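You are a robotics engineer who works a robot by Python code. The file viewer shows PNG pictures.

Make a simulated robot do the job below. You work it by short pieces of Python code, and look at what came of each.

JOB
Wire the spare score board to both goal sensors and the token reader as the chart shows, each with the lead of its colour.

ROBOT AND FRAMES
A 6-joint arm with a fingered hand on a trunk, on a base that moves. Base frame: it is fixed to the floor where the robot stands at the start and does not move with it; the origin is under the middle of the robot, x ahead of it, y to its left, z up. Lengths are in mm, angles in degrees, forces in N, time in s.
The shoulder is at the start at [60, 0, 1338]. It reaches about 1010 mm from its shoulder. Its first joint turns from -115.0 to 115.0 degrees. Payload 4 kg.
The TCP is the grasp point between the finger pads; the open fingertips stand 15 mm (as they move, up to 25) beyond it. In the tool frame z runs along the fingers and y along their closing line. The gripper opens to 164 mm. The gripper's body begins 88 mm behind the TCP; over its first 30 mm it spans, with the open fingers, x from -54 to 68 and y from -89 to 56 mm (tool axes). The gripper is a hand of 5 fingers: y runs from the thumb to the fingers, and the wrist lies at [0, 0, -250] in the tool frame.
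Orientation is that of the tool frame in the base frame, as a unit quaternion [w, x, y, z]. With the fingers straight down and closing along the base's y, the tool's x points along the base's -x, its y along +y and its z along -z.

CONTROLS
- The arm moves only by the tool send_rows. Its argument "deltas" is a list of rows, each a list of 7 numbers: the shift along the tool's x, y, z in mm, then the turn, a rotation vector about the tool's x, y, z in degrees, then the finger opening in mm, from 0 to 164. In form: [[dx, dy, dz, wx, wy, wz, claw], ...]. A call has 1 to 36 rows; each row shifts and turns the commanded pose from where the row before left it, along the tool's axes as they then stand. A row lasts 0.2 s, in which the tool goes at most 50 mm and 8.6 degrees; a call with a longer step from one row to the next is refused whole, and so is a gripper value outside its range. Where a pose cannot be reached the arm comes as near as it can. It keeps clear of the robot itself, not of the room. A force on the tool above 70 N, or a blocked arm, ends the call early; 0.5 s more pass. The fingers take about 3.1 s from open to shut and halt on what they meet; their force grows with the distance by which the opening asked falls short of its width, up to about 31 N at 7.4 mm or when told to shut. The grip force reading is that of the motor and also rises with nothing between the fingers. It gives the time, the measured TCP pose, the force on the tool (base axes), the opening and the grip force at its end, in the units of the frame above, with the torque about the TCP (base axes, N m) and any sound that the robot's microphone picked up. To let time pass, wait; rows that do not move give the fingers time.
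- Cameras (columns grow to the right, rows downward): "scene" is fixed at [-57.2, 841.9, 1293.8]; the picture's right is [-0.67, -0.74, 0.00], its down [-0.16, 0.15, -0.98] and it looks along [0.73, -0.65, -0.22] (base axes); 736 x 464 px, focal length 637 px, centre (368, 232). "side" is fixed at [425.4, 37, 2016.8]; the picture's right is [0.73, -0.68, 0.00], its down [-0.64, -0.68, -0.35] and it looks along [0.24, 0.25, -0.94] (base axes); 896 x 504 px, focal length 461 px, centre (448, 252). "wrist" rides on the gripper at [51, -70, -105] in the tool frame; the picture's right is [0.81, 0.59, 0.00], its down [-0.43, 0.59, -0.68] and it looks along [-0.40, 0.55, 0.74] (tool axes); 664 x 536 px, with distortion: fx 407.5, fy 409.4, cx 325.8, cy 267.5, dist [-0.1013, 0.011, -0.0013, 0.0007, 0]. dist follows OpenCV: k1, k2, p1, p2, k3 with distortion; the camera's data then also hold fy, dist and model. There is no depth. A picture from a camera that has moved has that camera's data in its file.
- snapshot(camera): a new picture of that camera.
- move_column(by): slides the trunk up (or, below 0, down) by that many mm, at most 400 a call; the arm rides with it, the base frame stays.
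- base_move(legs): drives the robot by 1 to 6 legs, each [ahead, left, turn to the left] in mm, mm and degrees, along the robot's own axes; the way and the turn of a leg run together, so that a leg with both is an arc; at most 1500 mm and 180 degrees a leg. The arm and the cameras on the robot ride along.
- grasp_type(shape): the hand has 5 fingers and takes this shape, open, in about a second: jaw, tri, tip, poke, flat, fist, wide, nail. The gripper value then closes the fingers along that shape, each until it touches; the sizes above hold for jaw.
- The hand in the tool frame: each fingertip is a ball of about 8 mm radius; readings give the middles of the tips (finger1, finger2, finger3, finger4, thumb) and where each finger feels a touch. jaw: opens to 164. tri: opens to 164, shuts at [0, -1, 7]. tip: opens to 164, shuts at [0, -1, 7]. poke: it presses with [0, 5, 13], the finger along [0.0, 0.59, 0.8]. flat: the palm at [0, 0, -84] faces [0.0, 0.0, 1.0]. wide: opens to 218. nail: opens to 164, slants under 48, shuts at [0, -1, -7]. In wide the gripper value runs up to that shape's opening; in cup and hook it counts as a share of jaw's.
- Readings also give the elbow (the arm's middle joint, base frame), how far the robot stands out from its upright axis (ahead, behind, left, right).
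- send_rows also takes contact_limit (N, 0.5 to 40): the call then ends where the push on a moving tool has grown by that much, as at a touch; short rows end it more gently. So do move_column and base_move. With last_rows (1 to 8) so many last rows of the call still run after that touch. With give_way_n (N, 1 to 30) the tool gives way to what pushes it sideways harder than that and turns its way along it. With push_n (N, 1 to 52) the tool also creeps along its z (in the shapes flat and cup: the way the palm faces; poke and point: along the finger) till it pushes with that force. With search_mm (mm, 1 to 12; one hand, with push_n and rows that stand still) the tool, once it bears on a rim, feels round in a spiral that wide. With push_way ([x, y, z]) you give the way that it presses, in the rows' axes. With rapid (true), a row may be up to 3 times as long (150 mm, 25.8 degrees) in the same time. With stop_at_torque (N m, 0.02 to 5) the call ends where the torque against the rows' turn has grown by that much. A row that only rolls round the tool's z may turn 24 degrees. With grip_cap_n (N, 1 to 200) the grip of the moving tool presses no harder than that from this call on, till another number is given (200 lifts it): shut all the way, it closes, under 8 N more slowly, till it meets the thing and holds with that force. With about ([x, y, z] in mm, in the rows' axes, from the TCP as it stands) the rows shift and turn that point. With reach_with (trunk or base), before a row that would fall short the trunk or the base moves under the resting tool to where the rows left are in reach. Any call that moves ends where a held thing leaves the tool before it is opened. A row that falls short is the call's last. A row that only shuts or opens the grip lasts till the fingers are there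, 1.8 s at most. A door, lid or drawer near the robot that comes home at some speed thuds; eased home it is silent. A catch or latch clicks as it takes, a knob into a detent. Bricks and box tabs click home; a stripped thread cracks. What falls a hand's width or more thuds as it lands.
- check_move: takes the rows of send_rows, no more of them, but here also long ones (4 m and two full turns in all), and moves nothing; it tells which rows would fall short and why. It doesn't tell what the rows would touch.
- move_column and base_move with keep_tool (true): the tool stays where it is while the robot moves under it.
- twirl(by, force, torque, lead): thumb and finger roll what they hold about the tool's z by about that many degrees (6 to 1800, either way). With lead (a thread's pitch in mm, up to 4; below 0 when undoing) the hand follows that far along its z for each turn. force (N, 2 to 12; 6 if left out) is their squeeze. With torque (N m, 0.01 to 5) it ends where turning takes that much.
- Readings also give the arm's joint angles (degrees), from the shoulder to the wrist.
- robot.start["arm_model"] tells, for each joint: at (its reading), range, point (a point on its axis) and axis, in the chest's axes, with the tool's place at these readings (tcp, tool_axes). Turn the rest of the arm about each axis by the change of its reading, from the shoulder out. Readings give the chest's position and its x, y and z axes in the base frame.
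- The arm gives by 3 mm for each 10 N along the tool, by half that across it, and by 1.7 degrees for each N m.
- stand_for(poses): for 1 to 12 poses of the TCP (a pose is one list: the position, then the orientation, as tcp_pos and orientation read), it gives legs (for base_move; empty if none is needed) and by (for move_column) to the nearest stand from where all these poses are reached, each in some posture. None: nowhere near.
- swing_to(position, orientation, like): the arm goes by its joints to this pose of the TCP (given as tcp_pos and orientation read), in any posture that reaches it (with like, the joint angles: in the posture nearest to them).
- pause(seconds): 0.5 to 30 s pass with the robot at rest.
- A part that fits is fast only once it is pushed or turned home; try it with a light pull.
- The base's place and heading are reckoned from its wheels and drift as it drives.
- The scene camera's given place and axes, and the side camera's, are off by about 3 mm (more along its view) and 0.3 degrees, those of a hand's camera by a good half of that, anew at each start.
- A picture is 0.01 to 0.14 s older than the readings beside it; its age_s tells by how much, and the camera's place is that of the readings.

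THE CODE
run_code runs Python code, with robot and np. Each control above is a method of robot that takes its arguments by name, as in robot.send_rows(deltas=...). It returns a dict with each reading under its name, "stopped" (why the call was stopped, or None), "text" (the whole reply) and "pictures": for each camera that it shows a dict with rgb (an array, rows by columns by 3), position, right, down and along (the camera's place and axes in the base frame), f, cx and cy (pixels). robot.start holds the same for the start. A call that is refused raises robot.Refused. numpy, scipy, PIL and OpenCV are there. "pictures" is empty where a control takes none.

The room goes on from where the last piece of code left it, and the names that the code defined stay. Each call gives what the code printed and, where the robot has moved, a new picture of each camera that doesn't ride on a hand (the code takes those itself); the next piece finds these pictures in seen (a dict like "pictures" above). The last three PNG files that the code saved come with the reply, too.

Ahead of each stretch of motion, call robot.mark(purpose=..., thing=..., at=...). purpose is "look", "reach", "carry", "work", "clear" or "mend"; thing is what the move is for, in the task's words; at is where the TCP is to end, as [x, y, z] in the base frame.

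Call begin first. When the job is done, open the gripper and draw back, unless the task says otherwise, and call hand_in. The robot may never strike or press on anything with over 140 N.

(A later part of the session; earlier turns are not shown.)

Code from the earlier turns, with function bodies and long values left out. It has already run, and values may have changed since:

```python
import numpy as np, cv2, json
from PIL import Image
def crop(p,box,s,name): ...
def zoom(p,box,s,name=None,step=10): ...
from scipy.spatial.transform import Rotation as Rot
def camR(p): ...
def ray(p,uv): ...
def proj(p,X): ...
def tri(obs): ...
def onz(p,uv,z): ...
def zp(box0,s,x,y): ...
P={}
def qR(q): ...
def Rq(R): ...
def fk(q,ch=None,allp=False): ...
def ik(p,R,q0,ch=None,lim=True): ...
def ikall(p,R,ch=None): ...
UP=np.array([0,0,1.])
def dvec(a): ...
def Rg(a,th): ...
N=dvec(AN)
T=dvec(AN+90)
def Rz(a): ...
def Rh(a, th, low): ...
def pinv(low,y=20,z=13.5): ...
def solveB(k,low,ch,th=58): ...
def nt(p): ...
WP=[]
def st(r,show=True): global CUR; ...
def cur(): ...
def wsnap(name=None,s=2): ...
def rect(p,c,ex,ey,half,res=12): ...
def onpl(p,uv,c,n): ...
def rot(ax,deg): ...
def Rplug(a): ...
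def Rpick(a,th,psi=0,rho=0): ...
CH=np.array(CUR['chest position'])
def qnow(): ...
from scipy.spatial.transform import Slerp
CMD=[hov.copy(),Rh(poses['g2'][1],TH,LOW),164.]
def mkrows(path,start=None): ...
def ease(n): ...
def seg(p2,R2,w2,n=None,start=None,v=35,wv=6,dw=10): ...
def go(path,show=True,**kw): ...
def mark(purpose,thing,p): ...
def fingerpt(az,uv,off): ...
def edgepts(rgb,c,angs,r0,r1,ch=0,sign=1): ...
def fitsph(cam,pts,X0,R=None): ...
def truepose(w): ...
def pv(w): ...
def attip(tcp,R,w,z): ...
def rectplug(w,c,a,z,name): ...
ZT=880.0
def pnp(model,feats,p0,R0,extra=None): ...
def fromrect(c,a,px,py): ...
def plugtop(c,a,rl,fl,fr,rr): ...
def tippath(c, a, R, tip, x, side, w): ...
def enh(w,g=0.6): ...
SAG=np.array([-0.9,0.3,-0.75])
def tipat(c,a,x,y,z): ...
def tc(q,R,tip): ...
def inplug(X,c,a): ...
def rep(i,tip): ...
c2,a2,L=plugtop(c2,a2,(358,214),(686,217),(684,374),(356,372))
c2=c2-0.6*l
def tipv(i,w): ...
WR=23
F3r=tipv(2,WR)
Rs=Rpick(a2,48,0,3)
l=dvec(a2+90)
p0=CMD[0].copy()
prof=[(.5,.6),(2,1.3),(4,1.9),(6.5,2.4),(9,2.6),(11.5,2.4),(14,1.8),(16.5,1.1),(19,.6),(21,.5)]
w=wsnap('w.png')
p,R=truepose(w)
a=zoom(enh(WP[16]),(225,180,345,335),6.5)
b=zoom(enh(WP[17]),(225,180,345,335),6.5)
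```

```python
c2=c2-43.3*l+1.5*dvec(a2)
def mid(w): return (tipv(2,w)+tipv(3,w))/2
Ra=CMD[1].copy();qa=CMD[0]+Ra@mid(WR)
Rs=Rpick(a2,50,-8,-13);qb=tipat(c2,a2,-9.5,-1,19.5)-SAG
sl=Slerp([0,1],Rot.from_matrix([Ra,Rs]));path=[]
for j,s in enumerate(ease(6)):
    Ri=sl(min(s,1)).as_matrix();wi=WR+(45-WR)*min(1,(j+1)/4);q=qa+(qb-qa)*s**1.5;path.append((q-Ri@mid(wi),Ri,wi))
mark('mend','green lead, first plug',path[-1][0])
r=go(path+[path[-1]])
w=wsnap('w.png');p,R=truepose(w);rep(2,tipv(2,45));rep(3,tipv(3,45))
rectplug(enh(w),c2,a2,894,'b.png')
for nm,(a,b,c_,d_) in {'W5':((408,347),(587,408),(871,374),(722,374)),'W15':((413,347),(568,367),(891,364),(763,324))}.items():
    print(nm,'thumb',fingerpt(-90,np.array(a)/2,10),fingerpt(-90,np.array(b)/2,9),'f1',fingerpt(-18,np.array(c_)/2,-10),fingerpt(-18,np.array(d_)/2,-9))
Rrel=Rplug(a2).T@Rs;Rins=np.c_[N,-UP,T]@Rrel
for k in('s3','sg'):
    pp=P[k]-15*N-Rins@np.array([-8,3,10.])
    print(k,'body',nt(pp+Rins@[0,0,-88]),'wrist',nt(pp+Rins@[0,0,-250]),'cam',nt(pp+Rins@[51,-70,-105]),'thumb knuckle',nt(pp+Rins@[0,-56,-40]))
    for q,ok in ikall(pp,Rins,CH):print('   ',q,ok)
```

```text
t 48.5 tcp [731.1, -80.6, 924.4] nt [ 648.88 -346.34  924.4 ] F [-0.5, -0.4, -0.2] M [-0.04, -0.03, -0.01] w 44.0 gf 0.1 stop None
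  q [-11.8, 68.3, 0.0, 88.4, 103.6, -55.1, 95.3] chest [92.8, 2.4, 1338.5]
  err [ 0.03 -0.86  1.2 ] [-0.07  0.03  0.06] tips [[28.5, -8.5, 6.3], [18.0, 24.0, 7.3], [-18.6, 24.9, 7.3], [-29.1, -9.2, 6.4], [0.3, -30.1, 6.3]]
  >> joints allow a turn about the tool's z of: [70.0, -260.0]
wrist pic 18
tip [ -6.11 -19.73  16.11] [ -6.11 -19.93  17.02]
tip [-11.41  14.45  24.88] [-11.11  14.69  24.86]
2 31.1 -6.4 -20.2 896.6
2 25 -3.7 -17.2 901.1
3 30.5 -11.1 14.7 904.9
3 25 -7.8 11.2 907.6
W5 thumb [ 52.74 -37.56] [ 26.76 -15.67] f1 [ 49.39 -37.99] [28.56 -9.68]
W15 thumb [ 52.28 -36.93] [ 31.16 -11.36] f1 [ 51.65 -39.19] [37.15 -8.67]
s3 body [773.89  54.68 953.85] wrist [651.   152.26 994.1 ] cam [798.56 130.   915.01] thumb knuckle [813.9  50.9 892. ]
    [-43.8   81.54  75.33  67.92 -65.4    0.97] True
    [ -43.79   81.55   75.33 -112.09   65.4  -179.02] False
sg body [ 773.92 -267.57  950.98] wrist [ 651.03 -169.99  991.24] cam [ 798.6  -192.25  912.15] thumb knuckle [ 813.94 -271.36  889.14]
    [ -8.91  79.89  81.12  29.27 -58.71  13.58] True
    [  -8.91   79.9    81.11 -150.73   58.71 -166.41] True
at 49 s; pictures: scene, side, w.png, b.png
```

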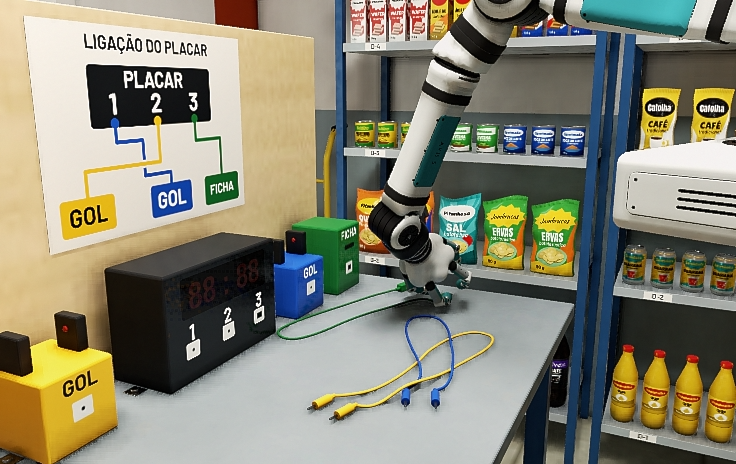

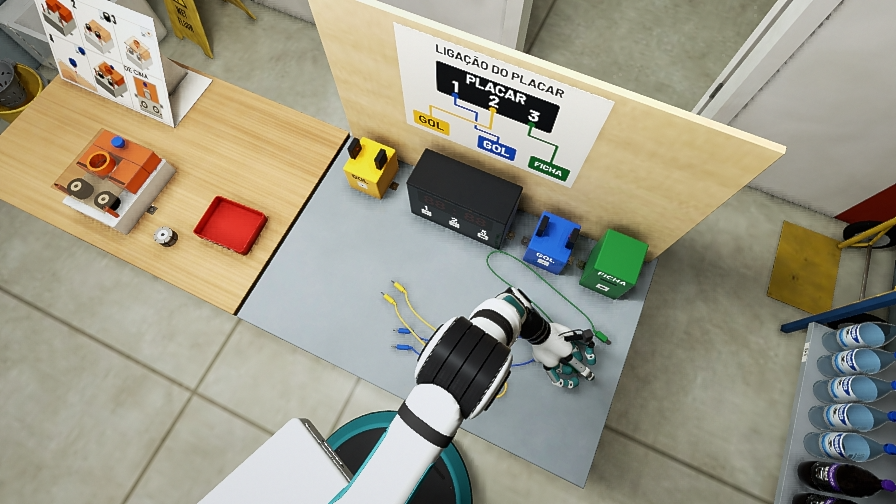

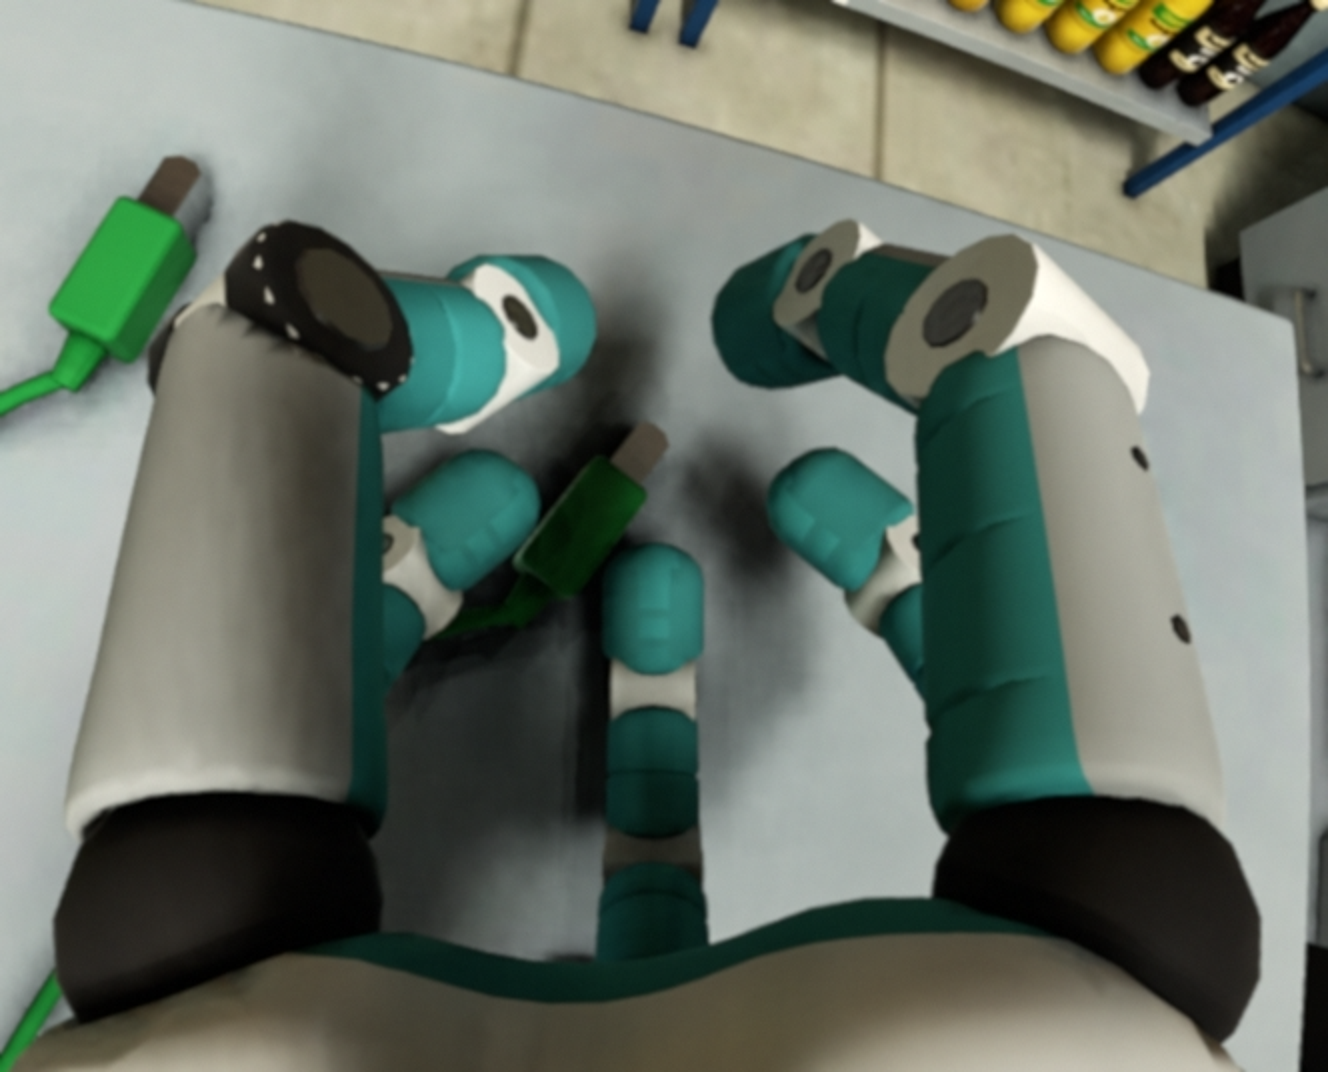

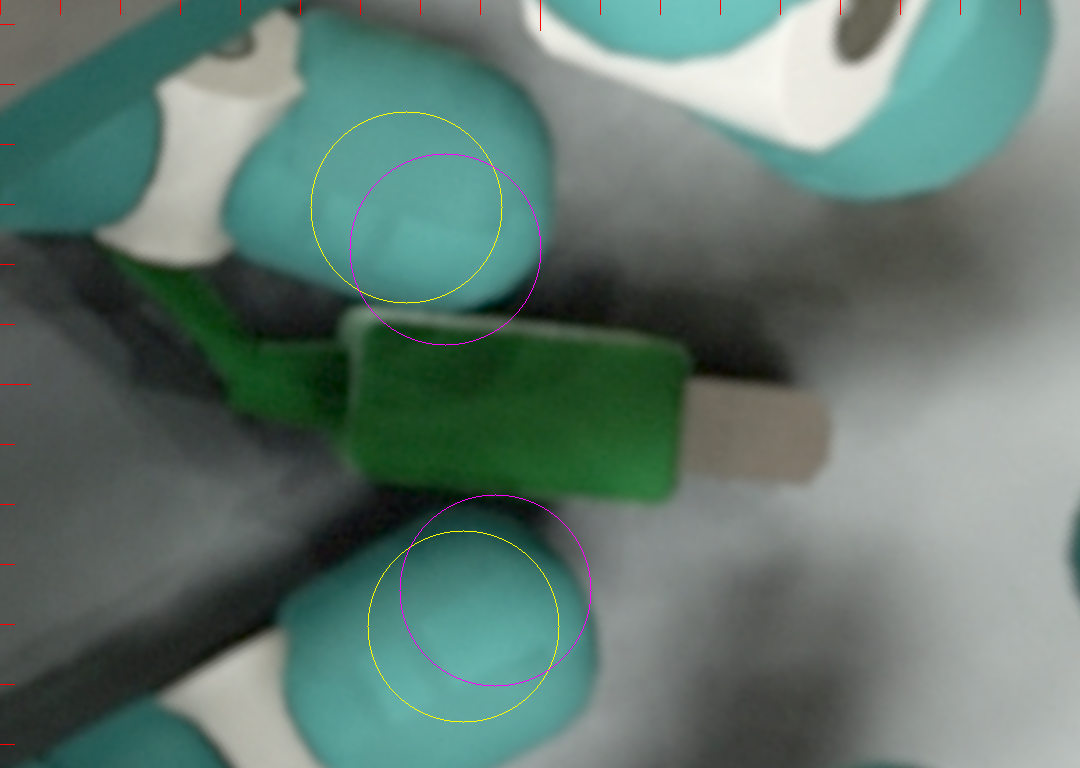

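```python
c2,a2,L=plugtop(c2,a2,(352,322),(688,346),(676,504),(342,480));print(c2,a2,L)
Rs=Rpick(a2,50,-8,-14)
def pickpose(c,a,R,w,x,y,z3):
    t=tipat(c,a,x,y,0)-R@mid(w);t[2]=ZT+z3-min((R@tipv(2,w))[2],(R@tipv(3,w))[2]);return t-SAG
pa=pickpose(c2,a2,Rs,44,-7.5,-0.4,13.5)
mark('reach','green lead, first plug',pickpose(c2,a2,Rs,35,-7.5,-0.4,11))
r=go(seg(pa,Rs,45,n=3)+[(pa-0.8*i*UP,Rs,45) for i in range(1,7)],contact_limit=1.8)
w=wsnap();p,R=truepose(w);rep(2,tipv(2,44));rep(3,tipv(3,44))
rectplug(enh(w),c2,a2,894,'b.png')
```

```text
[732.67 -76.3  886.5 ] -96.75359065449702 27.988216766664113
t 51.2 tcp [728.2, -81.1, 918.3] nt [ 646.01 -345.73  918.3 ] F [1.1, 0.7, 1.7] M [0.06, 0.05, 0.0] w 44.0 gf 0.1 stop stopped in row 9: the force on the tool changed by as much as was asked; the commanded pose now lies on the row's line, as far along as the tool got
  q [-12.0, 70.0, 0.0, 85.7, 107.1, -56.9, 95.9] chest [92.7, 2.4, 1338.5]
  err [-0.54 -2.18  2.05] [ 0.   -0.02  0.12] tips [[28.5, -8.5, 6.3], [18.0, 24.0, 7.3], [-17.5, 24.1, 7.3], [-29.1, -9.2, 6.4], [0.3, -30.1, 6.3]]
  >> touch: [-, -, [-33.2, 41.0, -2.8], -, -]
  >> joints allow a turn about the tool's z of: [70.0, -260.0]
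  >> stopped in row 9: the force on the tool changed by as much as was asked; the commanded pose now lies on the row's line, as far along as the tool got
wrist pic 19
tip [ -2.91 -17.14  10.94] [ -3.46 -17.39  11.13]
touch [-21.84 -28.58  -1.09]
tip [-8.99 16.59 19.3 ] [-8.39 16.51 19.52]
2 29.8 -3.4 -17.3 891.3
2 25 -1.3 -15.0 894.9
3 30.5 -8.7 16.8 899.3
3 25 -5.4 13.3 901.9
at 51 s; pictures: scene, side, b.png
```

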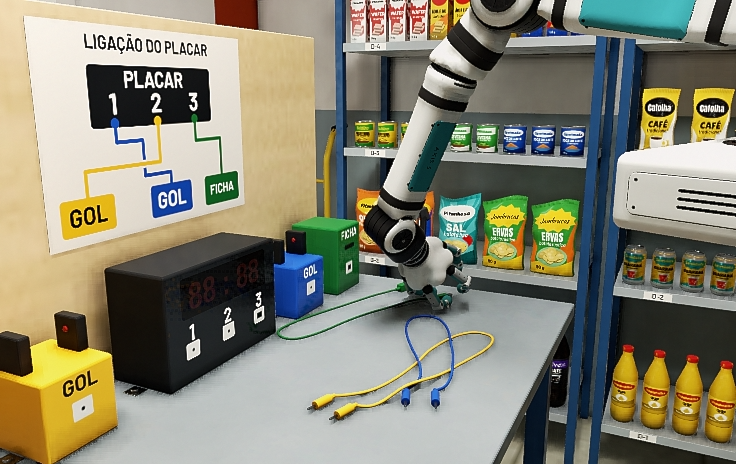

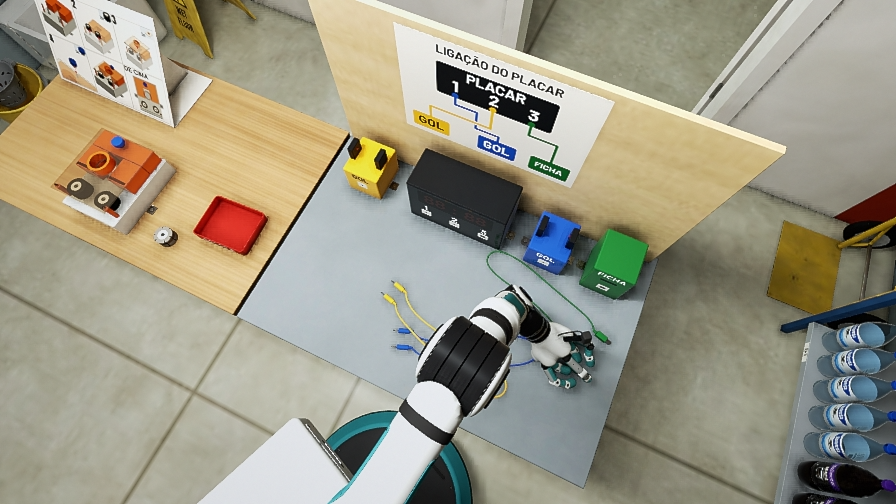

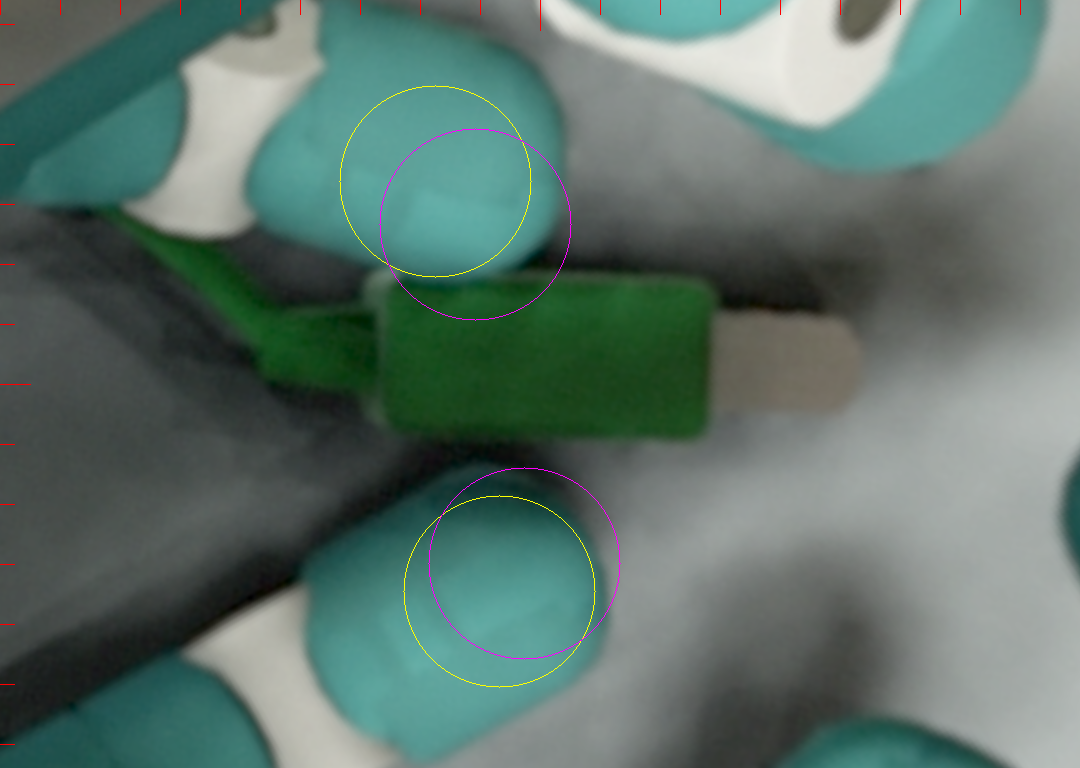

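```python
d=dvec(a2);l=dvec(a2+90)
CMD[:]=[pa-4.0*UP,Rs,45];p0=CMD[0].copy()
p1=p0+2.0*l-3.5*d-2.0*UP;p2=p0+2.1*l-4*d-3.0*UP
mark('reach','green lead, first plug',p2)
r=go([(p0+1.5*l-2*d-0.3*UP,Rs,41),(p1,Rs,37.5),(p2,Rs,37.5)]+[(p2,Rs,0)]*6,grip_cap_n=20)
w=wsnap('w.png');p,R=truepose(w);rep(2,tipv(2,0));rep(3,tipv(3,0))
zoom(enh(w),(250,155,390,325),7,'b.png')
```

```text
t 54.7 tcp [731.0, -76.5, 915.7] nt [ 650.31 -342.5   915.7 ] F [-0.6, 0.7, -0.7] M [-0.02, 0.0, -0.01] w 3.6 gf 20.0 stop None
  q [-12.3, 70.8, 0.0, 84.5, 107.5, -57.2, 95.7] chest [92.9, 2.4, 1338.5]
  err [-0.29 -1.31  1.65] [-0.05  0.07  0.07] tips [[9.4, -2.5, 7.7], [7.4, 7.4, 7.9], [-2.1, 4.8, 5.0], [-18.0, -8.8, 7.0], [0.3, -5.8, 4.6]]
  >> mean force: [-0.02, 0.05, -0.11]
  >> touch: [-, -, -, [-18.2, -4.5, 15.9], -]
  >> joints allow a turn about the tool's z of: [70.0, -260.0]
wrist pic 20
tip [ 1.87 -4.21 27.75] [ 1.37 -4.23 24.25]
tip [-6.06 14.53 22.46] [ 0.05  4.81 26.5 ]
touch [ 0.29 13.12 15.02]
at 55 s; pictures: scene, side, w.png, b.png
```

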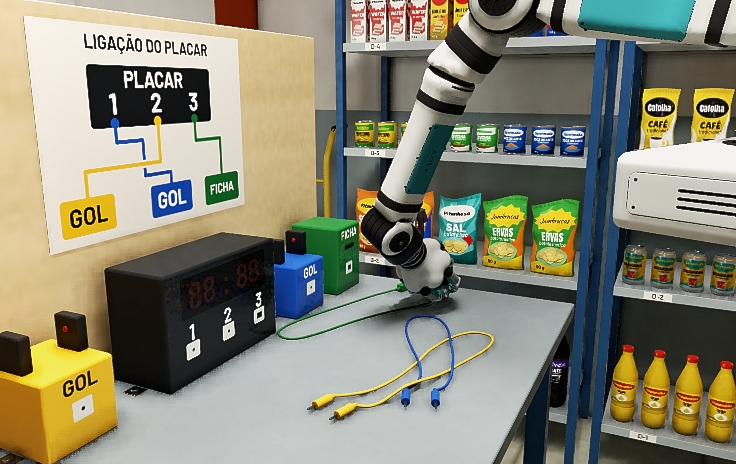

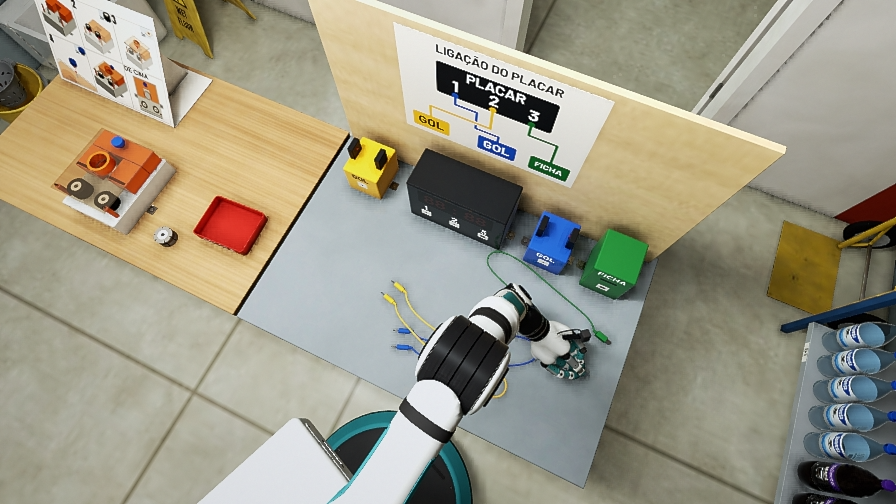

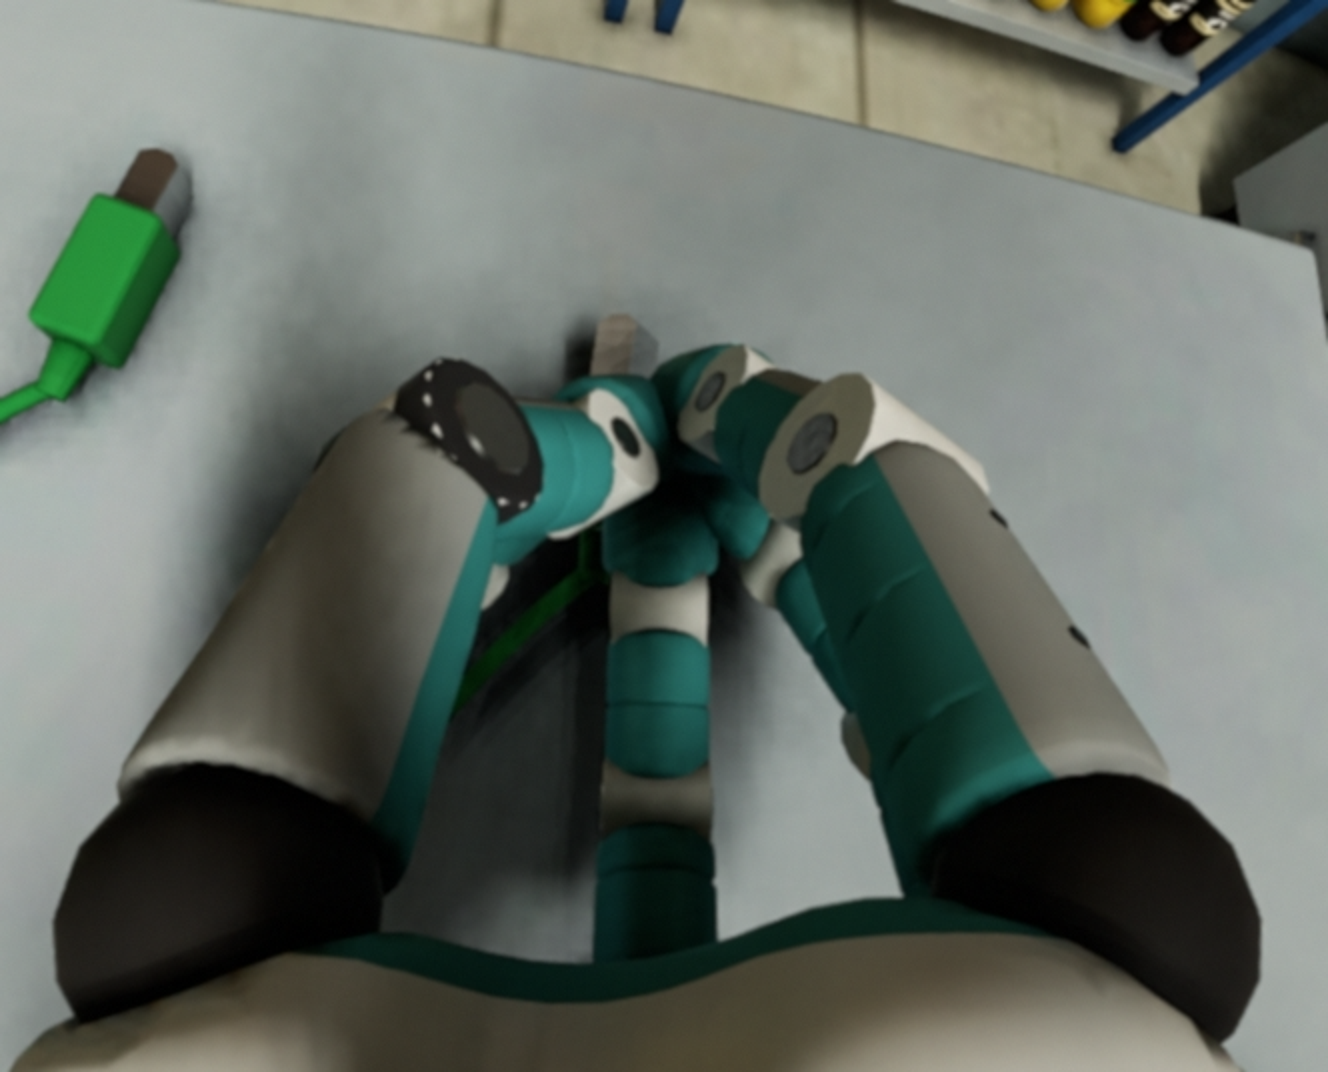

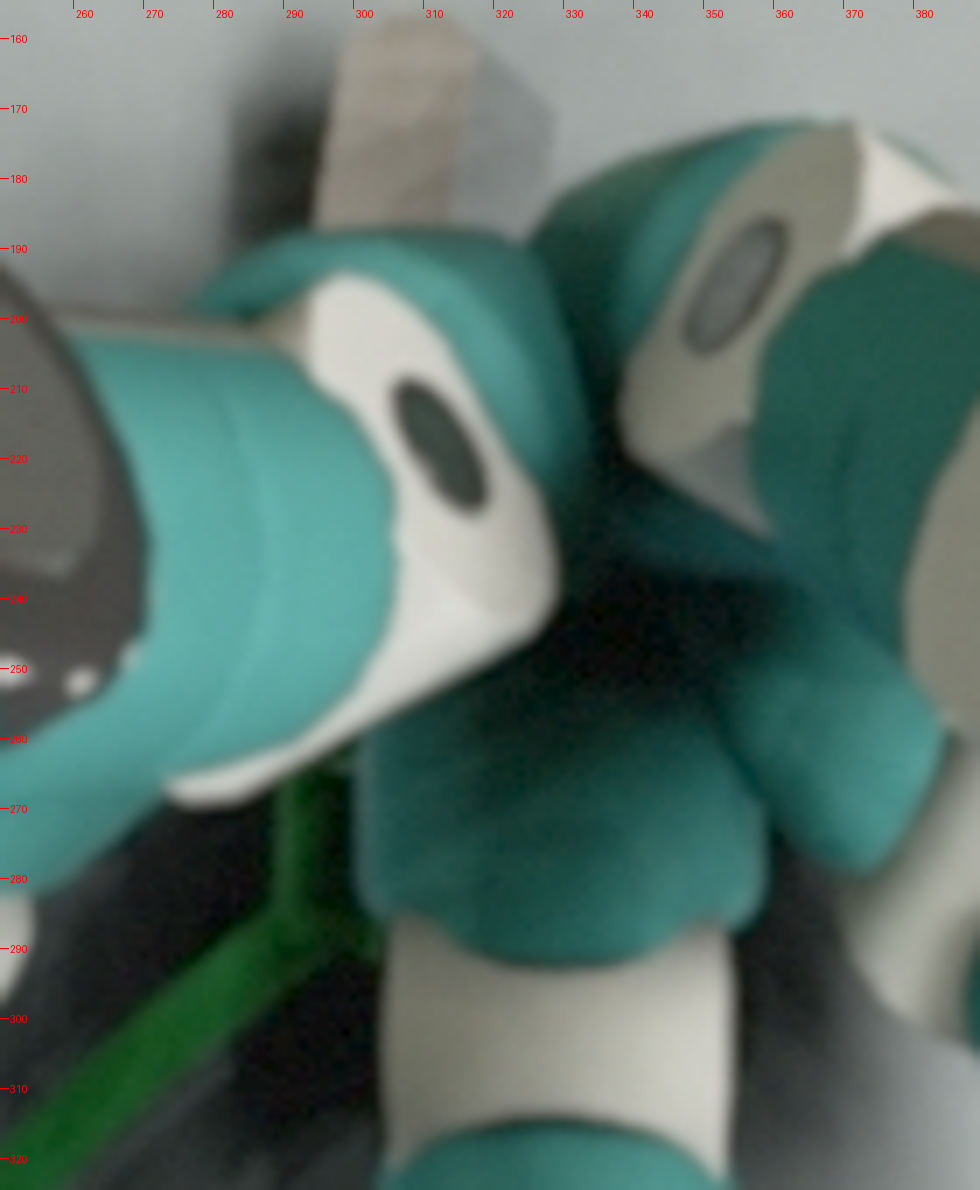

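```python
p0=CMD[0].copy()
mark('mend','green lead, first plug',p0+9*UP+4*l)
r=go([(p0+3*UP+l,Rs,12),(p0+6*UP+2*l,Rs,23),(p0+8*UP+3*l,Rs,34),(p0+9*UP+4*l,Rs,45),(p0+9*UP+4*l,Rs,45)])
w=wsnap('w.png');p,R=truepose(w);rep(2,tipv(2,44));rep(3,tipv(3,44))
rectplug(enh(w),c2,a2,894,'b.png')
```

```text
t 56.2 tcp [735.9, -75.6, 924.6] nt [ 655.2  -343.48  924.6 ] F [-0.7, -0.2, 0.3] M [0.0, 0.0, 0.0] w 44.8 gf 0.1 stop None
  q [-12.2, 69.8, 0.0, 84.6, 107.9, -57.4, 94.7] chest [92.9, 2.4, 1338.5]
  err [0.64 0.06 1.55] [-0.05  0.07  0.07] tips [[28.3, -8.8, 6.0], [17.0, 24.3, 5.7], [-20.7, 25.9, 5.4], [-27.7, -7.6, 5.5], [-1.0, -27.6, 7.0]]
  >> joints allow a turn about the tool's z of: [70.0, -260.0]
wrist pic 21
tip [-13.3  -10.48  13.43] [-10.22  -9.91  15.42]
tip [-15.56  21.87  24.38] [-15.08  23.98  23.9 ]
2 33.2 -11.6 -11.4 893.0
2 25 -8.1 -7.5 899.2
3 28.7 -14.3 23.2 904.5
3 25 -12.1 20.7 906.3
at 56 s; pictures: scene, side, w.png, b.png
```

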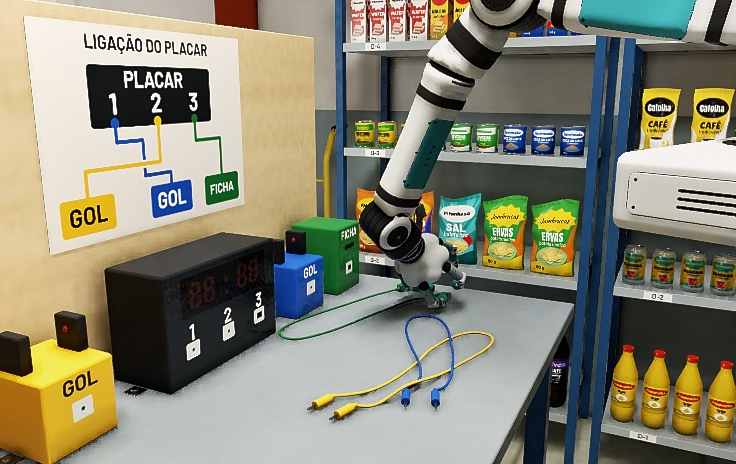

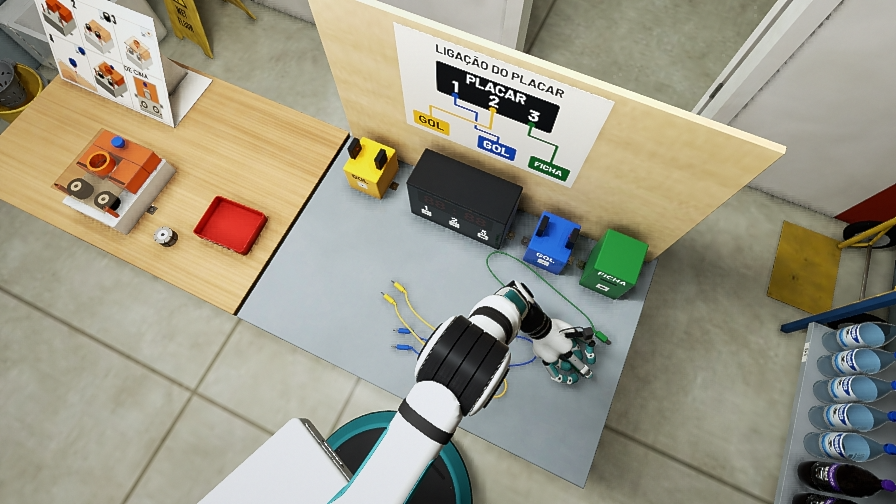

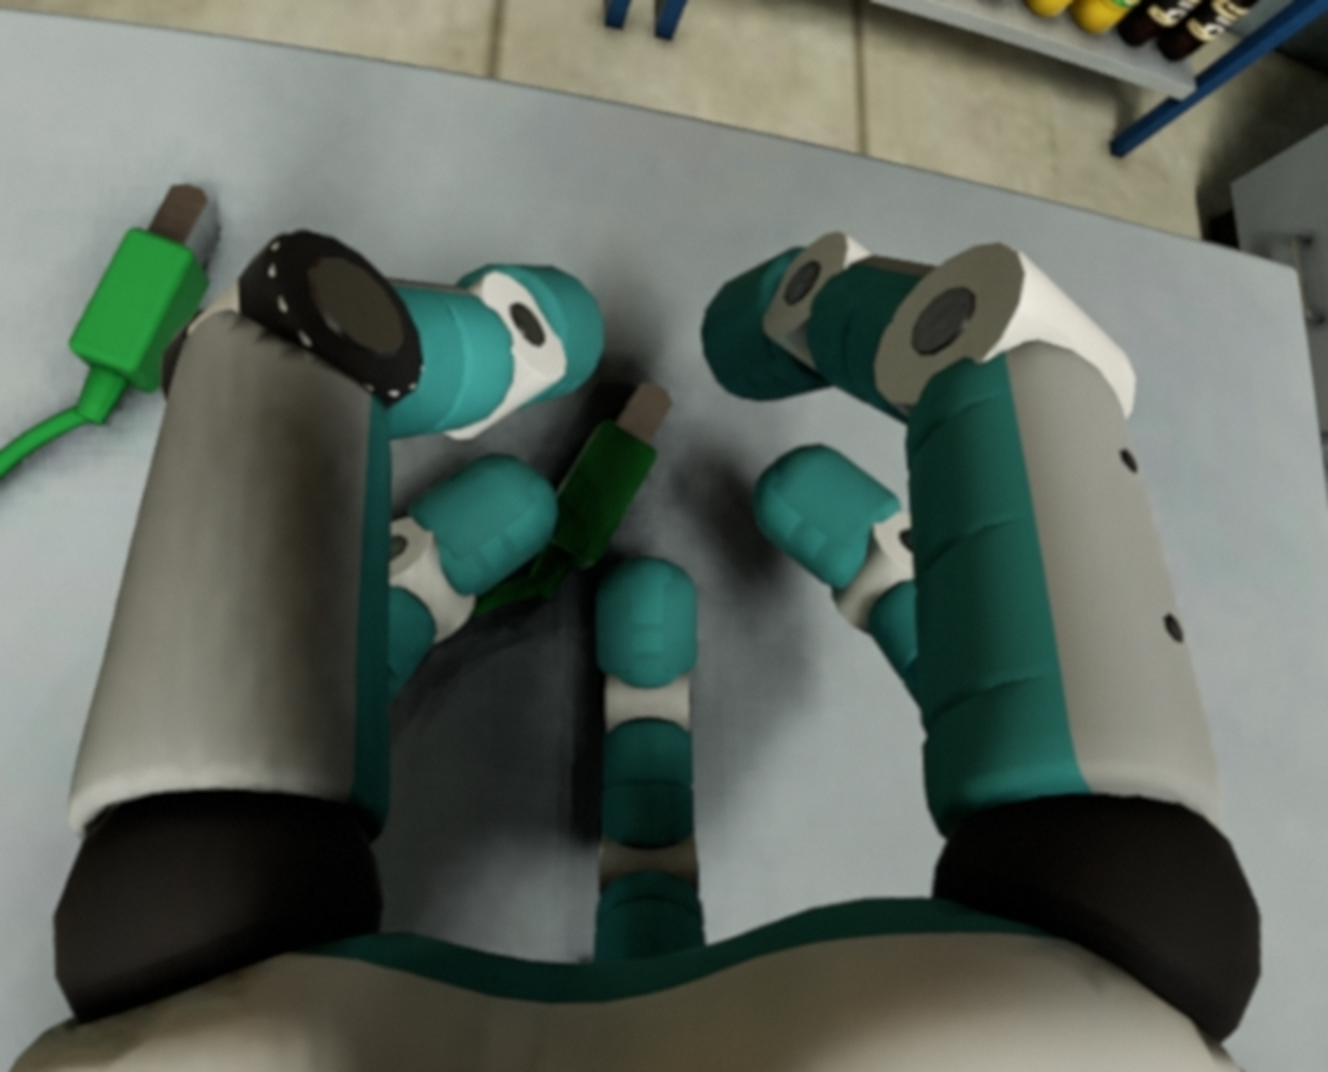

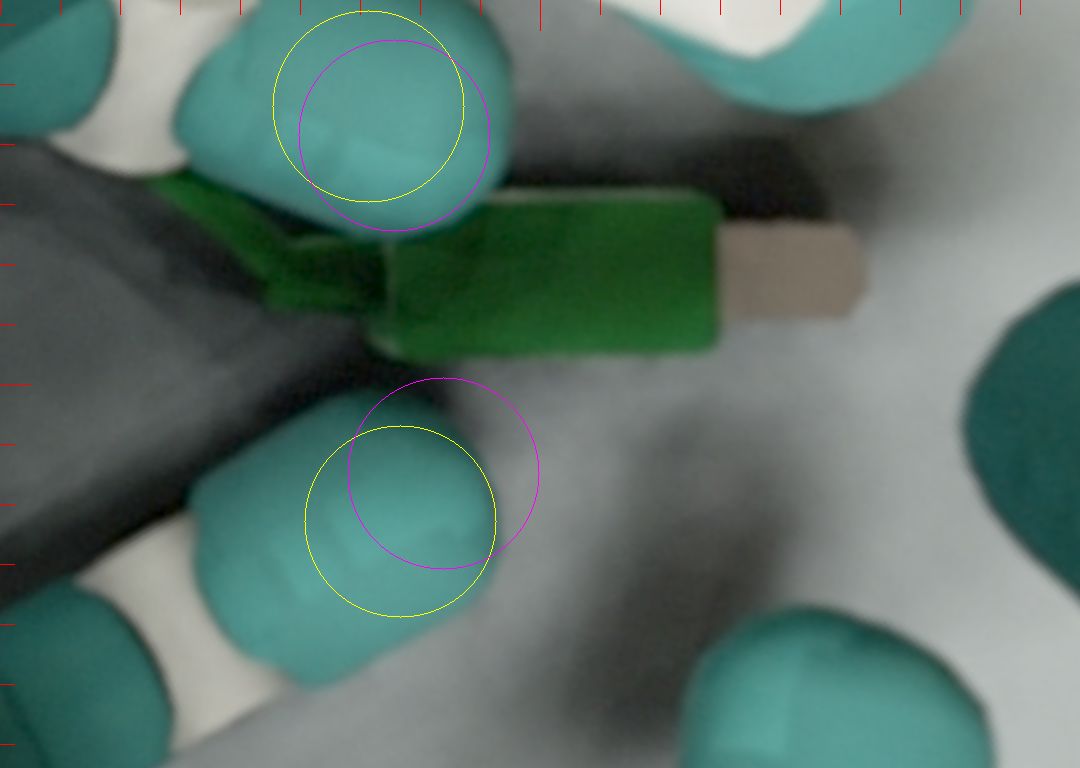

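```python
c2,a2,L=plugtop(c2,a2,(388,194),(722,194),(720,354),(388,358));print(c2,a2,L)
SAG=np.zeros(3);CMD[0]=p.copy()
Rs=Rpick(a2,48,-8,-8)
pa=pickpose(c2,a2,Rs,44,-7.5,-0.3,12.5)
mark('reach','green lead, first plug',pickpose(c2,a2,Rs,35,-7.5,-0.4,10))
r=go(seg(pa,Rs,45,n=4)+[(pa-0.8*i*UP,Rs,45) for i in range(1,9)],contact_limit=1.8)
w=wsnap();p,R=truepose(w);rep(2,tipv(2,44));rep(3,tipv(3,44))
rectplug(enh(w),c2,a2,894,'b.png')
```

```text
[741.55 -78.57 886.5 ] -96.40947599622993 27.75050049598704
t 59.3 tcp [737.9, -84.8, 914.2] nt [ 653.64 -352.77  914.2 ] F [-0.5, -1.1, 1.5] M [0.03, -0.01, 0.0] w 44.9 gf 0.1 stop stopped in row 12: the force on the tool changed by as much as was asked; the commanded pose now lies on the row's line, as far along as the tool got
  q [-10.2, 70.6, 0.0, 81.6, 113.4, -55.7, 84.2] chest [92.8, 2.3, 1338.5]
  err [-1.37 -2.81  3.15] [ 0.18  0.06 -0.33] tips [[29.0, -10.3, 5.9], [18.3, 25.4, 6.4], [-17.0, 24.3, 6.1], [-28.2, -8.8, 5.7], [-0.2, -29.2, 7.2]]
  >> touch: [-, -, [-33.4, 41.1, -3.0], -, -]
  >> joints allow a turn about the tool's z of: [80.0, -250.0]
  >> stopped in row 12: the force on the tool changed by as much as was asked; the commanded pose now lies on the row's line, as far along as the tool got
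wrist pic 22
tip [ -3.22 -19.22   9.17] [ -3.21 -18.88   8.37]
touch [-22.32 -31.33  -1.9 ]
tip [-8.38 15.01 13.94] [-7.83 15.74 13.23]
2 29.7 -3.0 -18.7 888.6
2 25 -0.9 -16.1 891.8
3 29.5 -7.6 15.5 893.5
3 25 -4.8 12.8 895.8
at 59 s; pictures: scene, side, b.png
```

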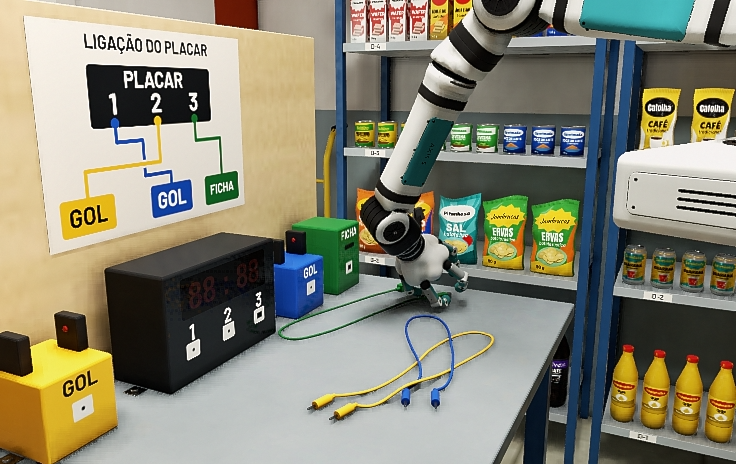

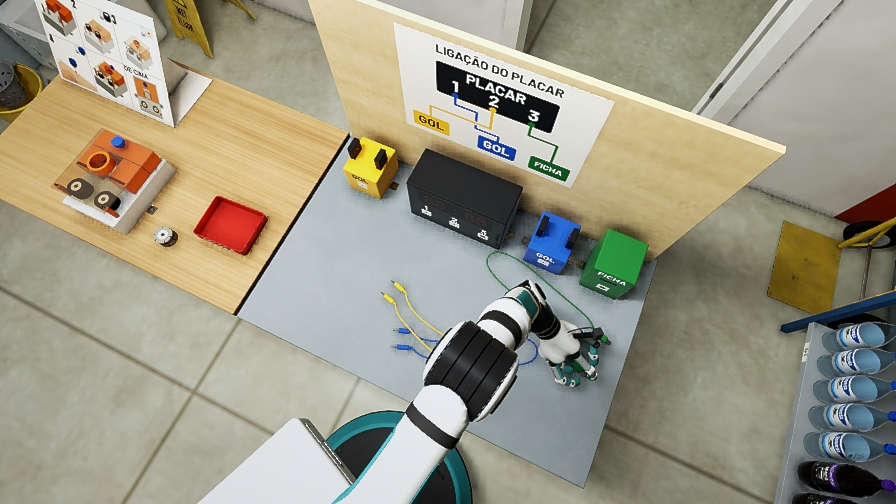

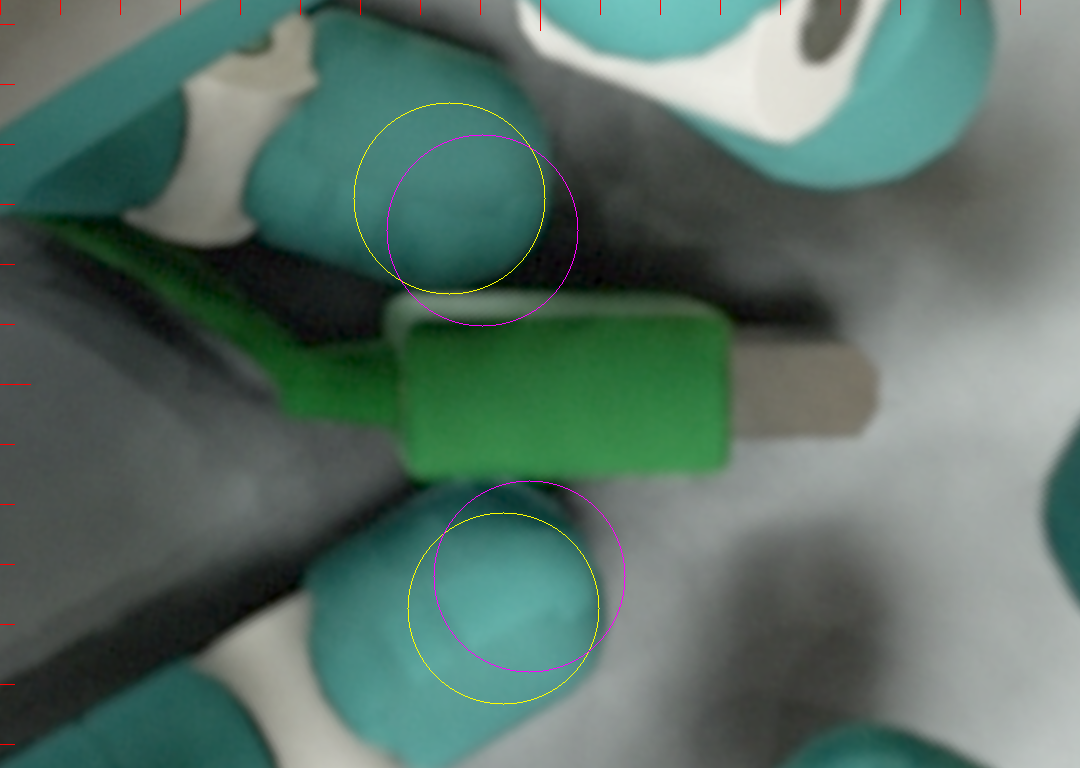

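```python
d=dvec(a2);l=dvec(a2+90)
def closepath(p0,R,shift,ws=(41.5,38.2,34.9,31.6),w0=45,wc=34,extra=0.3,n=6):
    path=[]
    for wi in ws:
        f=(w0-wi)/(w0-wc);dz=(R@mid(w0))[2]-(R@mid(wi))[2]
        path.append((p0+shift*min(f*1.3,1)+UP*dz,R,wi))
    pe=path[-1][0]-extra*UP
    return path+[(pe,R,0)]*n
CMD[:]=[p.copy(),Rs,45]
path=closepath(p.copy(),Rs,-2.5*d+0*l)
mark('reach','green lead, first plug',path[-1][0])
r=go(path,grip_cap_n=20)
w=wsnap('w.png');p,R=truepose(w);rep(2,tipv(2,0));rep(3,tipv(3,0))
zoom(enh(w),(250,155,390,325),7,'b.png')
```

```text
t 66.3 tcp [738.0, -82.7, 911.6] nt [ 654.51 -350.86  911.6 ] F [-0.1, -1.1, 0.2] M [0.0, -0.03, 0.04] w 33.1 gf 19.9 stop None
  q [-10.5, 71.2, 0.0, 81.1, 113.4, -55.8, 84.5] chest [93.0, 2.3, 1338.5]
  err [ 0.02 -1.28  2.7 ] [ 0.09 -0.   -0.31] tips [[7.7, -3.6, -2.1], [5.2, 7.1, -2.3], [-3.5, 14.9, 1.0], [-12.3, -9.0, 0.0], [-0.5, -11.7, -0.1]]
  >> mean force: [0.03, 0.15, -0.05]
  >> touch: [-, -, -, [-9.3, -6.3, 5.8], -]
  >> joints allow a turn about the tool's z of: [80.0, -250.0]
wrist pic 23
tip [  1.67 -16.33  20.82] [ 5.71 -7.03 19.38]
tip [-3.13  8.47 24.24] [ 4.45  2.2  20.67]
touch [ 2.95  6.12 21.51]
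at 67 s; pictures: scene, side, w.png, b.png
```

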